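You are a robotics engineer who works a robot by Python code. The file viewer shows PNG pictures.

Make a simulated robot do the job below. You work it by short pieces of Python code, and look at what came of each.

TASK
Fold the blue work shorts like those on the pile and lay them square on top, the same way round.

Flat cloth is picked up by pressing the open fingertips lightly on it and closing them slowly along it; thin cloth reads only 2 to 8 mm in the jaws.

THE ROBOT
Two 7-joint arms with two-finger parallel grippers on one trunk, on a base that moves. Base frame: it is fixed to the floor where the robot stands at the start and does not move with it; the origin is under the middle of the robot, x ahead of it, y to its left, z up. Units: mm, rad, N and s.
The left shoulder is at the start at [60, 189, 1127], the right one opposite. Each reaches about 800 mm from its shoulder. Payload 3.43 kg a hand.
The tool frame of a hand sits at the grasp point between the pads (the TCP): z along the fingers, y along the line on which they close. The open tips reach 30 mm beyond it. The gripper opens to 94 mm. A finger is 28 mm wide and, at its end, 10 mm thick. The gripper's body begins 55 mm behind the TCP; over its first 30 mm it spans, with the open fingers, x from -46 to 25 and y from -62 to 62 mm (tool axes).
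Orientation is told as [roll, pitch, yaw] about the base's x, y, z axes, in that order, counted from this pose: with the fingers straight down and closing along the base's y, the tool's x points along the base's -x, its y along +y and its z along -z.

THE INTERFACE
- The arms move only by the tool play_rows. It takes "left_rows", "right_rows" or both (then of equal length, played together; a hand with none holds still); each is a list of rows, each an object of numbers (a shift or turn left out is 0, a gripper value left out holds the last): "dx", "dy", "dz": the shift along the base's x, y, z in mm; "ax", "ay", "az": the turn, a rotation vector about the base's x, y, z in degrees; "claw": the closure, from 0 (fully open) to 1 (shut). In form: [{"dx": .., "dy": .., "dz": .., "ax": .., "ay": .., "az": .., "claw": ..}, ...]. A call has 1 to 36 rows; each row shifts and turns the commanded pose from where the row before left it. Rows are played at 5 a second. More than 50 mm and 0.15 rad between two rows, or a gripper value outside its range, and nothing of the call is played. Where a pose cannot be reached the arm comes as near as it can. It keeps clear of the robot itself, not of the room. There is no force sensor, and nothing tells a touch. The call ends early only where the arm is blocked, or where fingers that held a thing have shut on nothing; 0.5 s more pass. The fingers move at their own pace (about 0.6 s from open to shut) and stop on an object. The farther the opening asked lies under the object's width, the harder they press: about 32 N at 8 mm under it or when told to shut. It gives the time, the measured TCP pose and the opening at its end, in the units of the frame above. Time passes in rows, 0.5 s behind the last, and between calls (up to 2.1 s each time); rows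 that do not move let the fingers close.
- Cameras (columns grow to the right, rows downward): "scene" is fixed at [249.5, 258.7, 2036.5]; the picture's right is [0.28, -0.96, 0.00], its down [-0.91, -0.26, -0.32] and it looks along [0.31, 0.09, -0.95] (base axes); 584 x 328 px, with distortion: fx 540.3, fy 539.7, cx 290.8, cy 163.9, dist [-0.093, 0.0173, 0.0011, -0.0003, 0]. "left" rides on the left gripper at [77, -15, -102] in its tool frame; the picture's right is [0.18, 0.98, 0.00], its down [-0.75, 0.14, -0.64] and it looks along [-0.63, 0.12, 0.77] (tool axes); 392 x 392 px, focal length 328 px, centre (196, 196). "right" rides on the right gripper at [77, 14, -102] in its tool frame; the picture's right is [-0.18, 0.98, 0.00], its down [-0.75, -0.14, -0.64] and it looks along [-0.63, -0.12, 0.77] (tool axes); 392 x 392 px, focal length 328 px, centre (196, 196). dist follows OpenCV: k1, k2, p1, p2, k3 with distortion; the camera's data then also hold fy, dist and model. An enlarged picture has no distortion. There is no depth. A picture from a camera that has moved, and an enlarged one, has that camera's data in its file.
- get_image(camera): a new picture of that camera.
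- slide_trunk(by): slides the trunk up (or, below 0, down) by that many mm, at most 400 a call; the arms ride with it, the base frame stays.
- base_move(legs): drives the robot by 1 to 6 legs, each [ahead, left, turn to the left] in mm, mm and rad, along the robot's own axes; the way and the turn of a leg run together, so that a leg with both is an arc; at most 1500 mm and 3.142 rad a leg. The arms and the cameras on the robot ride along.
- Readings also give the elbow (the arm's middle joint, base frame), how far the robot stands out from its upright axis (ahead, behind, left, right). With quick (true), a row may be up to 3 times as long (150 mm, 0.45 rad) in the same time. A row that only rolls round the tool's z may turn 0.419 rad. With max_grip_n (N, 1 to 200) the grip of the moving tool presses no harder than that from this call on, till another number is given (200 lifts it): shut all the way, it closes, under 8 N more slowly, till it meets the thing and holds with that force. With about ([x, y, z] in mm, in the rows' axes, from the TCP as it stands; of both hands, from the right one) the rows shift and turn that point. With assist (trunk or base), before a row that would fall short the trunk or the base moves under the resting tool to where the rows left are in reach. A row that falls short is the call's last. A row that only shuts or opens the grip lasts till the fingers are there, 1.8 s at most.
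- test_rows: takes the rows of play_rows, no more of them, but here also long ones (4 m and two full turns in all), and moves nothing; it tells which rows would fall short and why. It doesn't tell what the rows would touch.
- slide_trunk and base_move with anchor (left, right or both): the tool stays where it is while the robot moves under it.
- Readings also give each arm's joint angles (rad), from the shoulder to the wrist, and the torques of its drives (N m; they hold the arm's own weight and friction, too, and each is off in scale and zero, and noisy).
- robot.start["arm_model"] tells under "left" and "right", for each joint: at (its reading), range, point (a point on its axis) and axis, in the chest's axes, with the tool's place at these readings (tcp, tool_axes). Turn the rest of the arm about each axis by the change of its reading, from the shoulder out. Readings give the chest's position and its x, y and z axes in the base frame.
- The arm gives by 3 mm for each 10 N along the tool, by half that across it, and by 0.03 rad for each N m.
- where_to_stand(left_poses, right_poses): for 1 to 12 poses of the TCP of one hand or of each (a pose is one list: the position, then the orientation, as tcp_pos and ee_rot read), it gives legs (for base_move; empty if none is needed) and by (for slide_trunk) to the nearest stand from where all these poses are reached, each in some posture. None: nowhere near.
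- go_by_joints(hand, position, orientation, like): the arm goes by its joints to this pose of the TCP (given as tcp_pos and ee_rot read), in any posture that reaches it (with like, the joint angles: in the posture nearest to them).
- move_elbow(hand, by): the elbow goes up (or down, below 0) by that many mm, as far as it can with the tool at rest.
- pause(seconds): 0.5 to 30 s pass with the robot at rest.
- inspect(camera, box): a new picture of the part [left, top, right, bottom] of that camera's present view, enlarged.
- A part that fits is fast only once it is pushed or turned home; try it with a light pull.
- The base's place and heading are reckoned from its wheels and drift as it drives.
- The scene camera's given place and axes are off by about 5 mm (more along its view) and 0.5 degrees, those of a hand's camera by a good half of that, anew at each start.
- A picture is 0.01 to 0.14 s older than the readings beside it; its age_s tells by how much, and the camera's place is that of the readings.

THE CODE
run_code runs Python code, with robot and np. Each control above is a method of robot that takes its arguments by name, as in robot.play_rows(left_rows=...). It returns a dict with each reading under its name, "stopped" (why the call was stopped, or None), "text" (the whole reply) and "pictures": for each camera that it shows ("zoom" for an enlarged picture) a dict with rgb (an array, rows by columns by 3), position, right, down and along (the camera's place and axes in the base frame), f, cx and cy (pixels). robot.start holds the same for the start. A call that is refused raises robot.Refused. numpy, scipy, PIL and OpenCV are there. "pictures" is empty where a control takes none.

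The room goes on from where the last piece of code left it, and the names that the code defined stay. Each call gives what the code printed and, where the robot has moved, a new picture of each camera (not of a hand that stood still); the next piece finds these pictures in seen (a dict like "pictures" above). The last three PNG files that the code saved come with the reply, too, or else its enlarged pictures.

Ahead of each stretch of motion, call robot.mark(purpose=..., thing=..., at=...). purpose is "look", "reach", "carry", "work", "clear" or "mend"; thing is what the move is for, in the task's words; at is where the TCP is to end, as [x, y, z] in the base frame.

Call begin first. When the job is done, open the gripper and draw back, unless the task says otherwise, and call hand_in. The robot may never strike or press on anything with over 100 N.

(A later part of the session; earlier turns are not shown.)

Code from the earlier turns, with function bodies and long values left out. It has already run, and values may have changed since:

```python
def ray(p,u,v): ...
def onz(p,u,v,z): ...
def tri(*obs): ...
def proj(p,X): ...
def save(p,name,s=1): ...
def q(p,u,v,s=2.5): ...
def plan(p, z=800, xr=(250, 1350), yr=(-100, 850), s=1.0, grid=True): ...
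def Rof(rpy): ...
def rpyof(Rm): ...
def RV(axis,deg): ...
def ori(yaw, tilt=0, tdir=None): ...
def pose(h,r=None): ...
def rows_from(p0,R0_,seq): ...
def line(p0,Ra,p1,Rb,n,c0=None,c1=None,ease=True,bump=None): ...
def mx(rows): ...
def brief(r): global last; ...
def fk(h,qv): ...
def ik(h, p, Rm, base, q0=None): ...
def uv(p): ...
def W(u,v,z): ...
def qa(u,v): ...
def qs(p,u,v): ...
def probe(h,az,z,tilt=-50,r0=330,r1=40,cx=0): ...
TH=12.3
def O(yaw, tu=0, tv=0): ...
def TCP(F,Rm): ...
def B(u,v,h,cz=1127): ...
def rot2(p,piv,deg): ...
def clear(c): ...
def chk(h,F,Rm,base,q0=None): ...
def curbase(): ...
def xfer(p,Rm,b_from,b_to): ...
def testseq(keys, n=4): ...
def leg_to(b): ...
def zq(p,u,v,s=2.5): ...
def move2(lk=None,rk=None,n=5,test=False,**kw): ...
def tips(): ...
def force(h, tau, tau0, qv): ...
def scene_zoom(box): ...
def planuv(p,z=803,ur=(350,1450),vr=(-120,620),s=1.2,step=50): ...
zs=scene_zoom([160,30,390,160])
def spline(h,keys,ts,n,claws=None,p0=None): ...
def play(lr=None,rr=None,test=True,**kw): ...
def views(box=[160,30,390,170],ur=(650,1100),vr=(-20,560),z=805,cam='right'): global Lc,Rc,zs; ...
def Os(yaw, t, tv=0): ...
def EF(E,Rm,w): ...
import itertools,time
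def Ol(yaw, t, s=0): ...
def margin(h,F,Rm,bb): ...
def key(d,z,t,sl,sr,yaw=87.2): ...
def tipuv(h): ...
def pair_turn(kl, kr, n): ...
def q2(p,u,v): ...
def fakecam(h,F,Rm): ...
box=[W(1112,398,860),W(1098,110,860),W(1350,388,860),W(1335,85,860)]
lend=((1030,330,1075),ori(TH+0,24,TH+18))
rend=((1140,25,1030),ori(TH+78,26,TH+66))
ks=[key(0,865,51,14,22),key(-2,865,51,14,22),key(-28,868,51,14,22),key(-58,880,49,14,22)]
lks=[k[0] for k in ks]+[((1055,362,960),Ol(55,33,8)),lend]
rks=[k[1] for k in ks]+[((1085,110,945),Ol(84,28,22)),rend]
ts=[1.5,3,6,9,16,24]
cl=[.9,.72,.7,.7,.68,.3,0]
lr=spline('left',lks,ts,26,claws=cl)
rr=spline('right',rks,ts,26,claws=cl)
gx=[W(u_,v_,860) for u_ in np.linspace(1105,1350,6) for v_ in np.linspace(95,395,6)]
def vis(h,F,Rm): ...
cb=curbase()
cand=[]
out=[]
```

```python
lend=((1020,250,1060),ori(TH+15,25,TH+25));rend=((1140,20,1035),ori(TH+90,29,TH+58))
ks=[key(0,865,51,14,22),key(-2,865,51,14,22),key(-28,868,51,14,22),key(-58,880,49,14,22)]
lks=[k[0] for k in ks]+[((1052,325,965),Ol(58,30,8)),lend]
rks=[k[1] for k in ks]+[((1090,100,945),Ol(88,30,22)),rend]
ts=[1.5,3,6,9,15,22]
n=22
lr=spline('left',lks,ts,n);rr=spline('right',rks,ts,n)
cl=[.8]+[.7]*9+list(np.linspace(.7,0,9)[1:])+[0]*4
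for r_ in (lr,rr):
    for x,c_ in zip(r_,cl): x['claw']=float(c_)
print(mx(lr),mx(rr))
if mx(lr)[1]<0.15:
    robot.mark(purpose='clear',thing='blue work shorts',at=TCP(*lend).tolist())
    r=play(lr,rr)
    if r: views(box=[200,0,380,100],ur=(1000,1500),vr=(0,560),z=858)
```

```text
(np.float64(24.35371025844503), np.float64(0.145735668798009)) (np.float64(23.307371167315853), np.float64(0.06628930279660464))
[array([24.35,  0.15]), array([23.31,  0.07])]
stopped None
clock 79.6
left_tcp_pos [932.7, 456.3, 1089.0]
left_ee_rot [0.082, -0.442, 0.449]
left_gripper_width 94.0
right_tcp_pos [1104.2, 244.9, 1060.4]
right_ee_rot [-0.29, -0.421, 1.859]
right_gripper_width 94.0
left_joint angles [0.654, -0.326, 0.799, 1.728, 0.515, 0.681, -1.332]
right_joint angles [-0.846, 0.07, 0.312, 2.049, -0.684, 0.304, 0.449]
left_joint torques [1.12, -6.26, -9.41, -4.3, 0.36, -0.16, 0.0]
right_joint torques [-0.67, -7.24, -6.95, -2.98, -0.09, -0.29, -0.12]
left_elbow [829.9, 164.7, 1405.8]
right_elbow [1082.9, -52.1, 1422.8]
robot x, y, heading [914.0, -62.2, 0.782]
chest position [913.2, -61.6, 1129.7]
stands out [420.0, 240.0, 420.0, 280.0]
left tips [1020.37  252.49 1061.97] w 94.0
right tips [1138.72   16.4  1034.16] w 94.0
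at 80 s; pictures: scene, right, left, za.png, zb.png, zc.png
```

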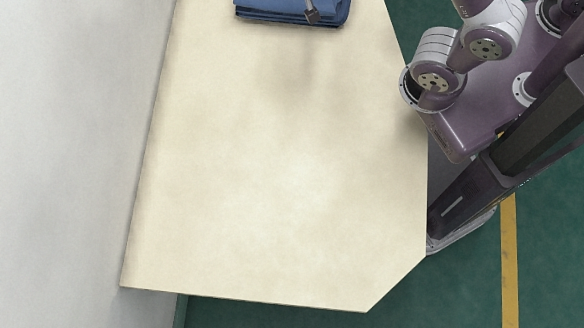

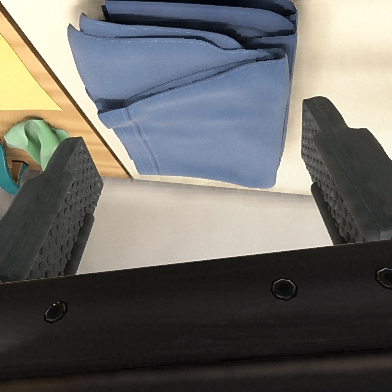

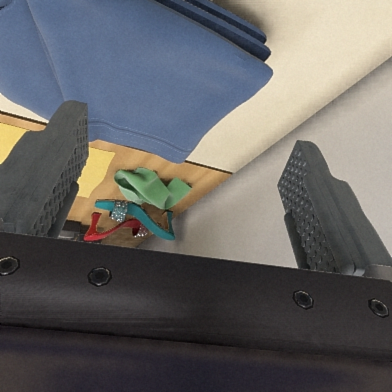

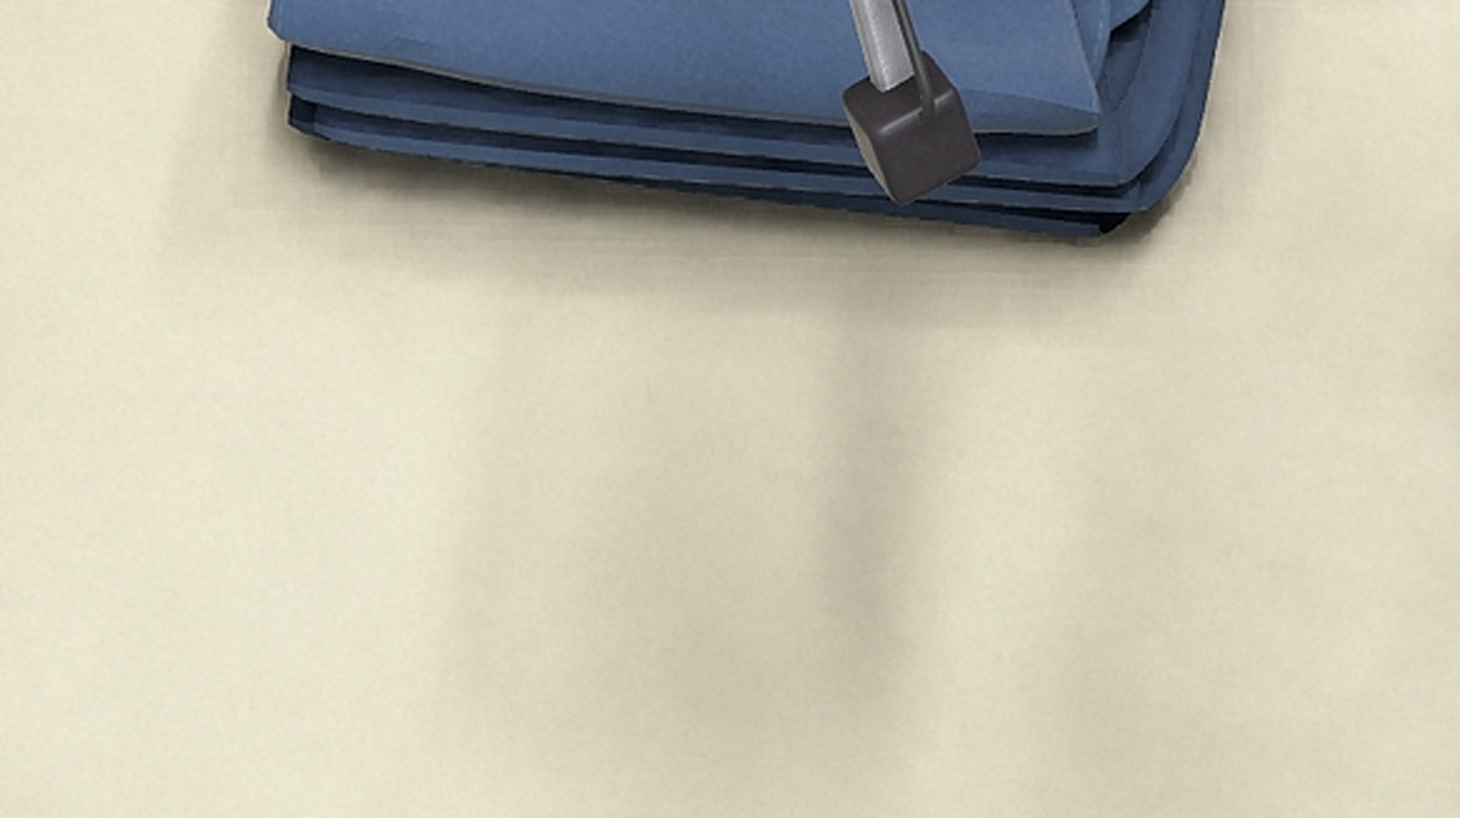

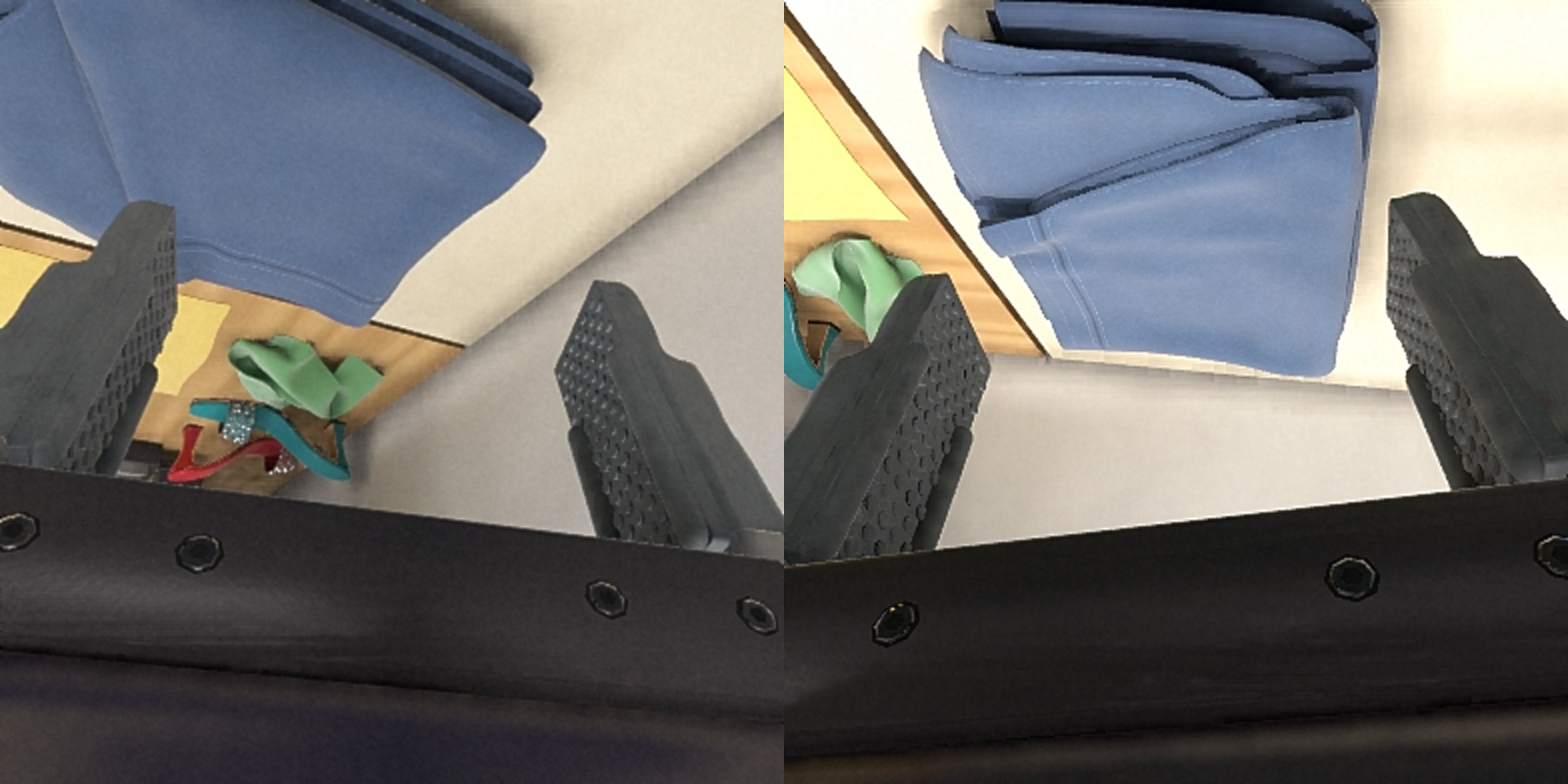

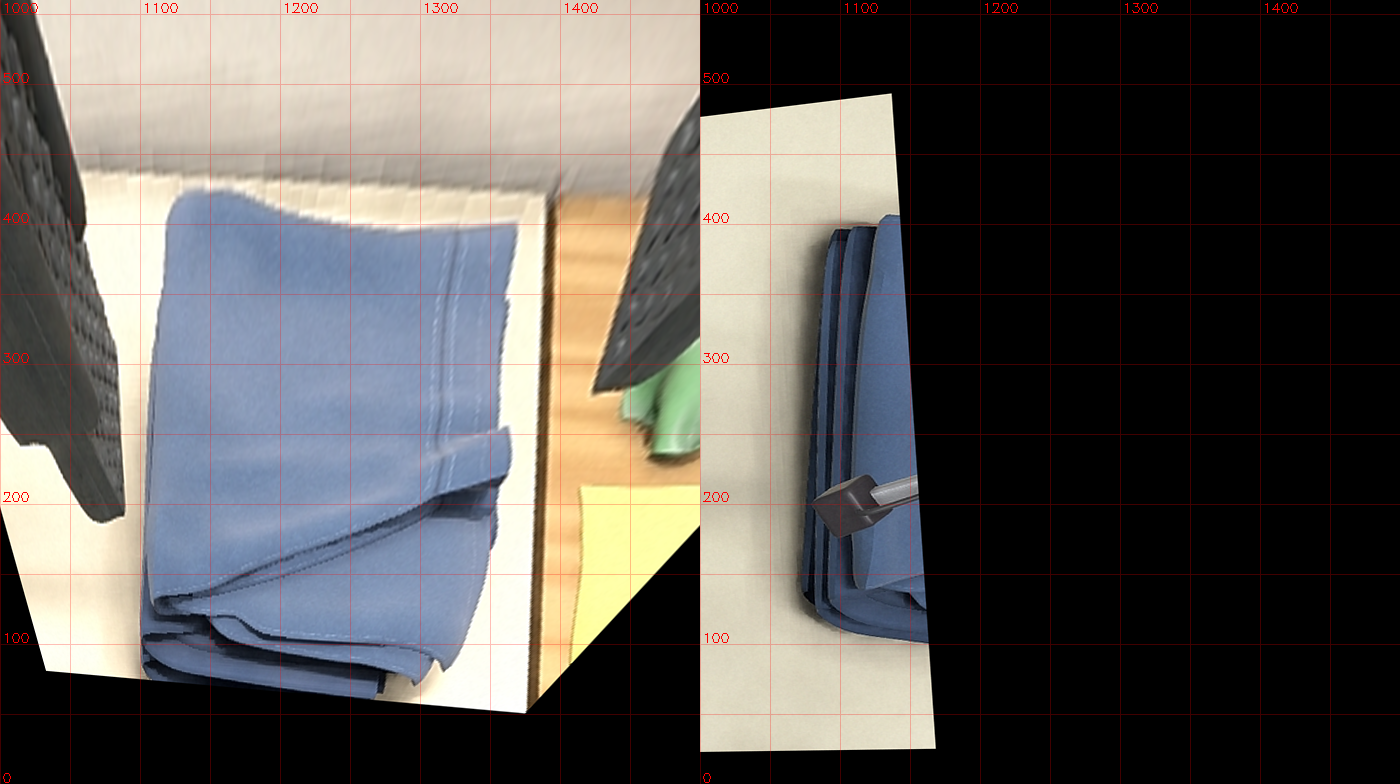

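```python
zr=robot.inspect(camera='right',box=[55,0,305,250])['pictures']['zoom']
zl=robot.inspect(camera='left',box=[0,0,290,290])['pictures']['zoom']
save(zr['rgb'][::-1,::-1].copy(),'za.png',3)
save(zl['rgb'][::-1,::-1].copy(),'zb.png',3)
save(np.hstack([planuv(zl,862,(1050,1420),(40,460),2),planuv(zr,862,(1050,1420),(40,460),2)]),'zc.png')
for n_,o in [('waist spine corner',(q2(Lc,362,326),q2(Rc,1060-784,350))),('fold spine corner',(q2(Lc,545,146),q2(Rc,1330-784,374))),('band line at spine',(q2(Lc,380,305),q2(Rc,1103-784,348)))]:
    X,e=tri(*o);print(n_,uv(X),np.round(e,1))
print('fold outer corner',uv(tri(q2(Rc,1356-784,113),zq(zs,1100,118))[0]))
print('fold spine corner w/ scene',uv(tri(q2(Lc,543,140),zq(zs,272,30))[0]),'pile corner',uv(tri(q2(Lc,541,104),zq(zs,288,88))[0]))
```

```text
waist spine corner [1359.6   380.53  865.91] [3.9 3.9]
fold spine corner [1120.67  392.04  869.22] [0.8 0.8]
band line at spine [1319.36  379.57  864.44] [1. 1.]
fold outer corner [1111.9   136.84  856.94]
fold spine corner w/ scene [1141.39  408.22  840.  ] pile corner [1134.69  404.28  818.39]
at 80 s; pictures: za.png, zb.png, zc.png
```

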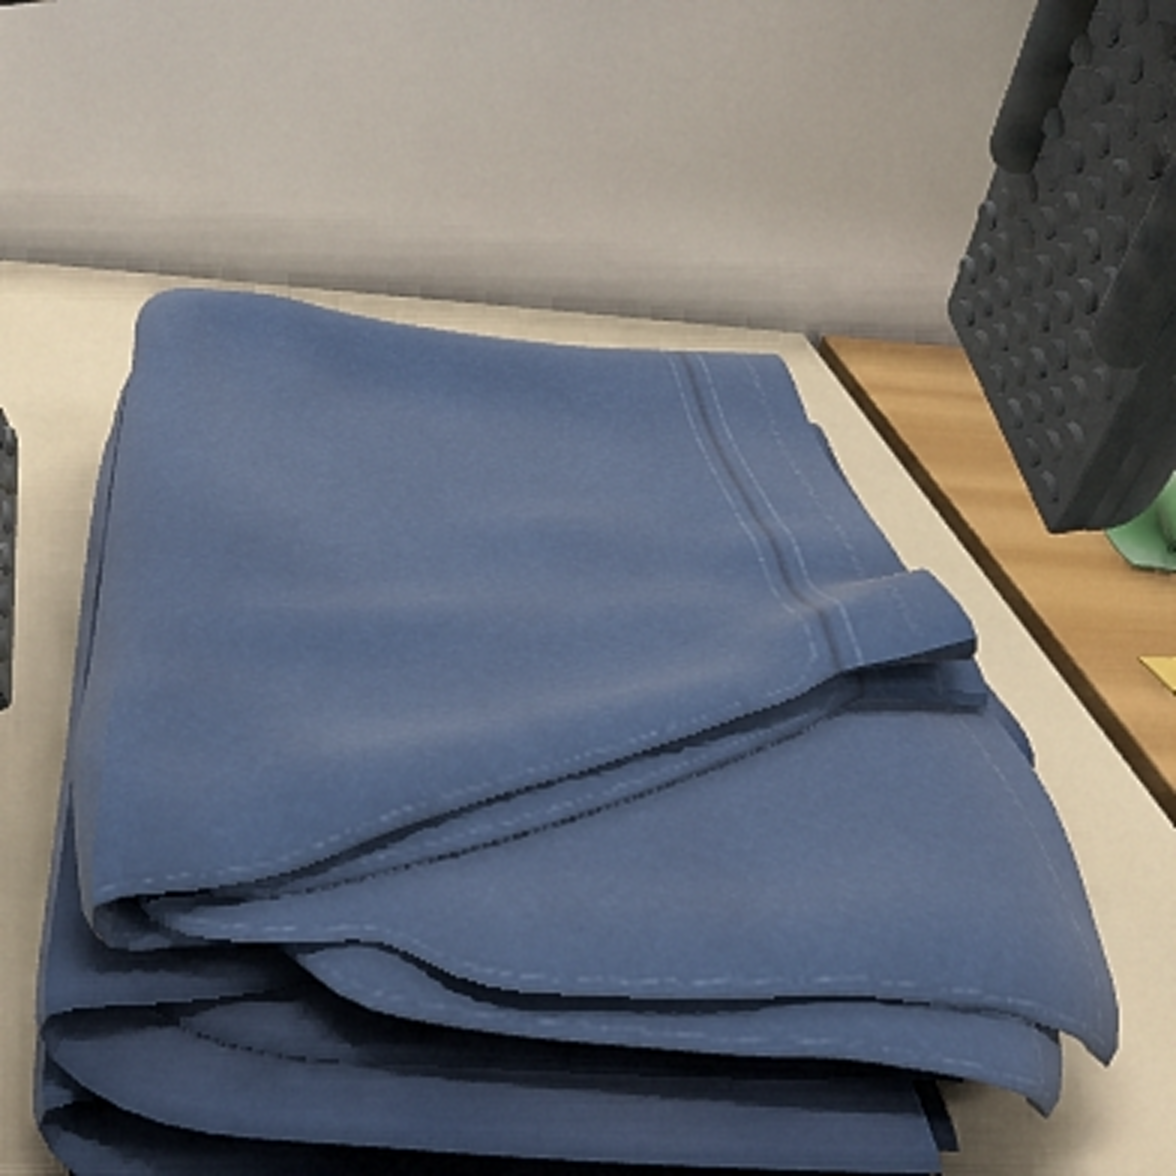

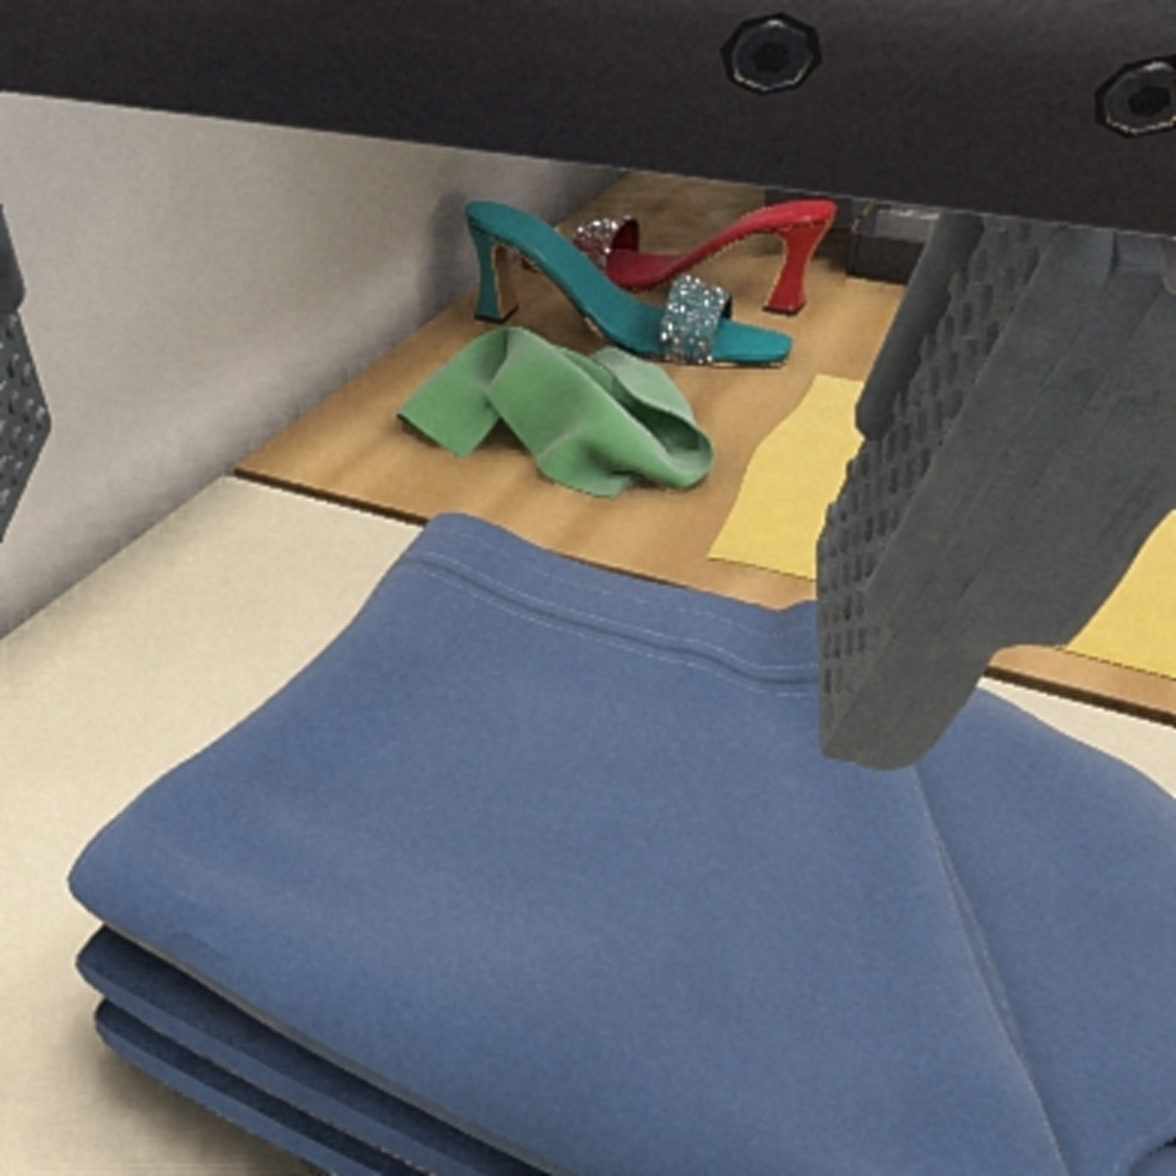

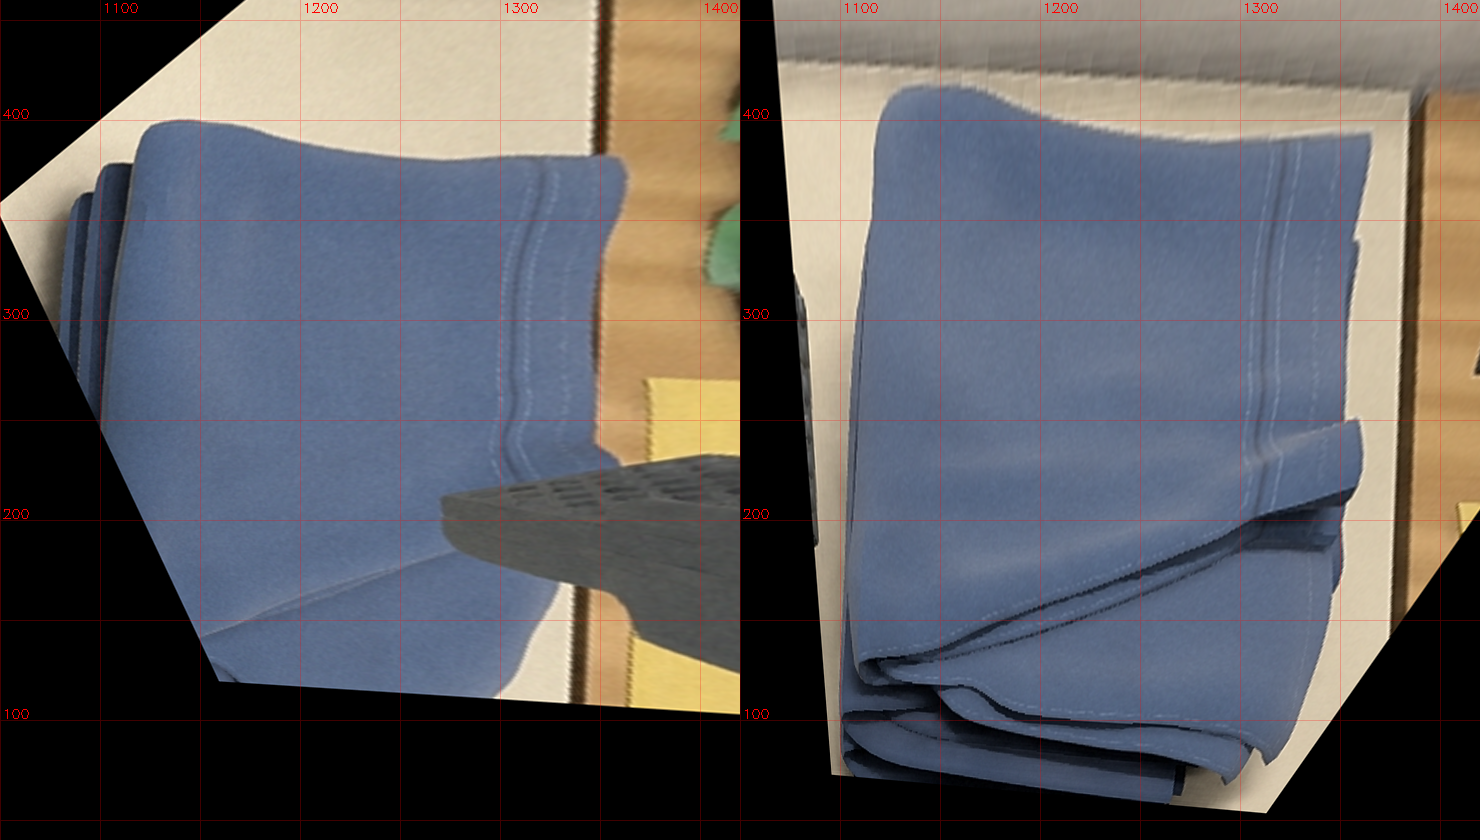

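Request:
hand_in()

```text
Handed in.
```

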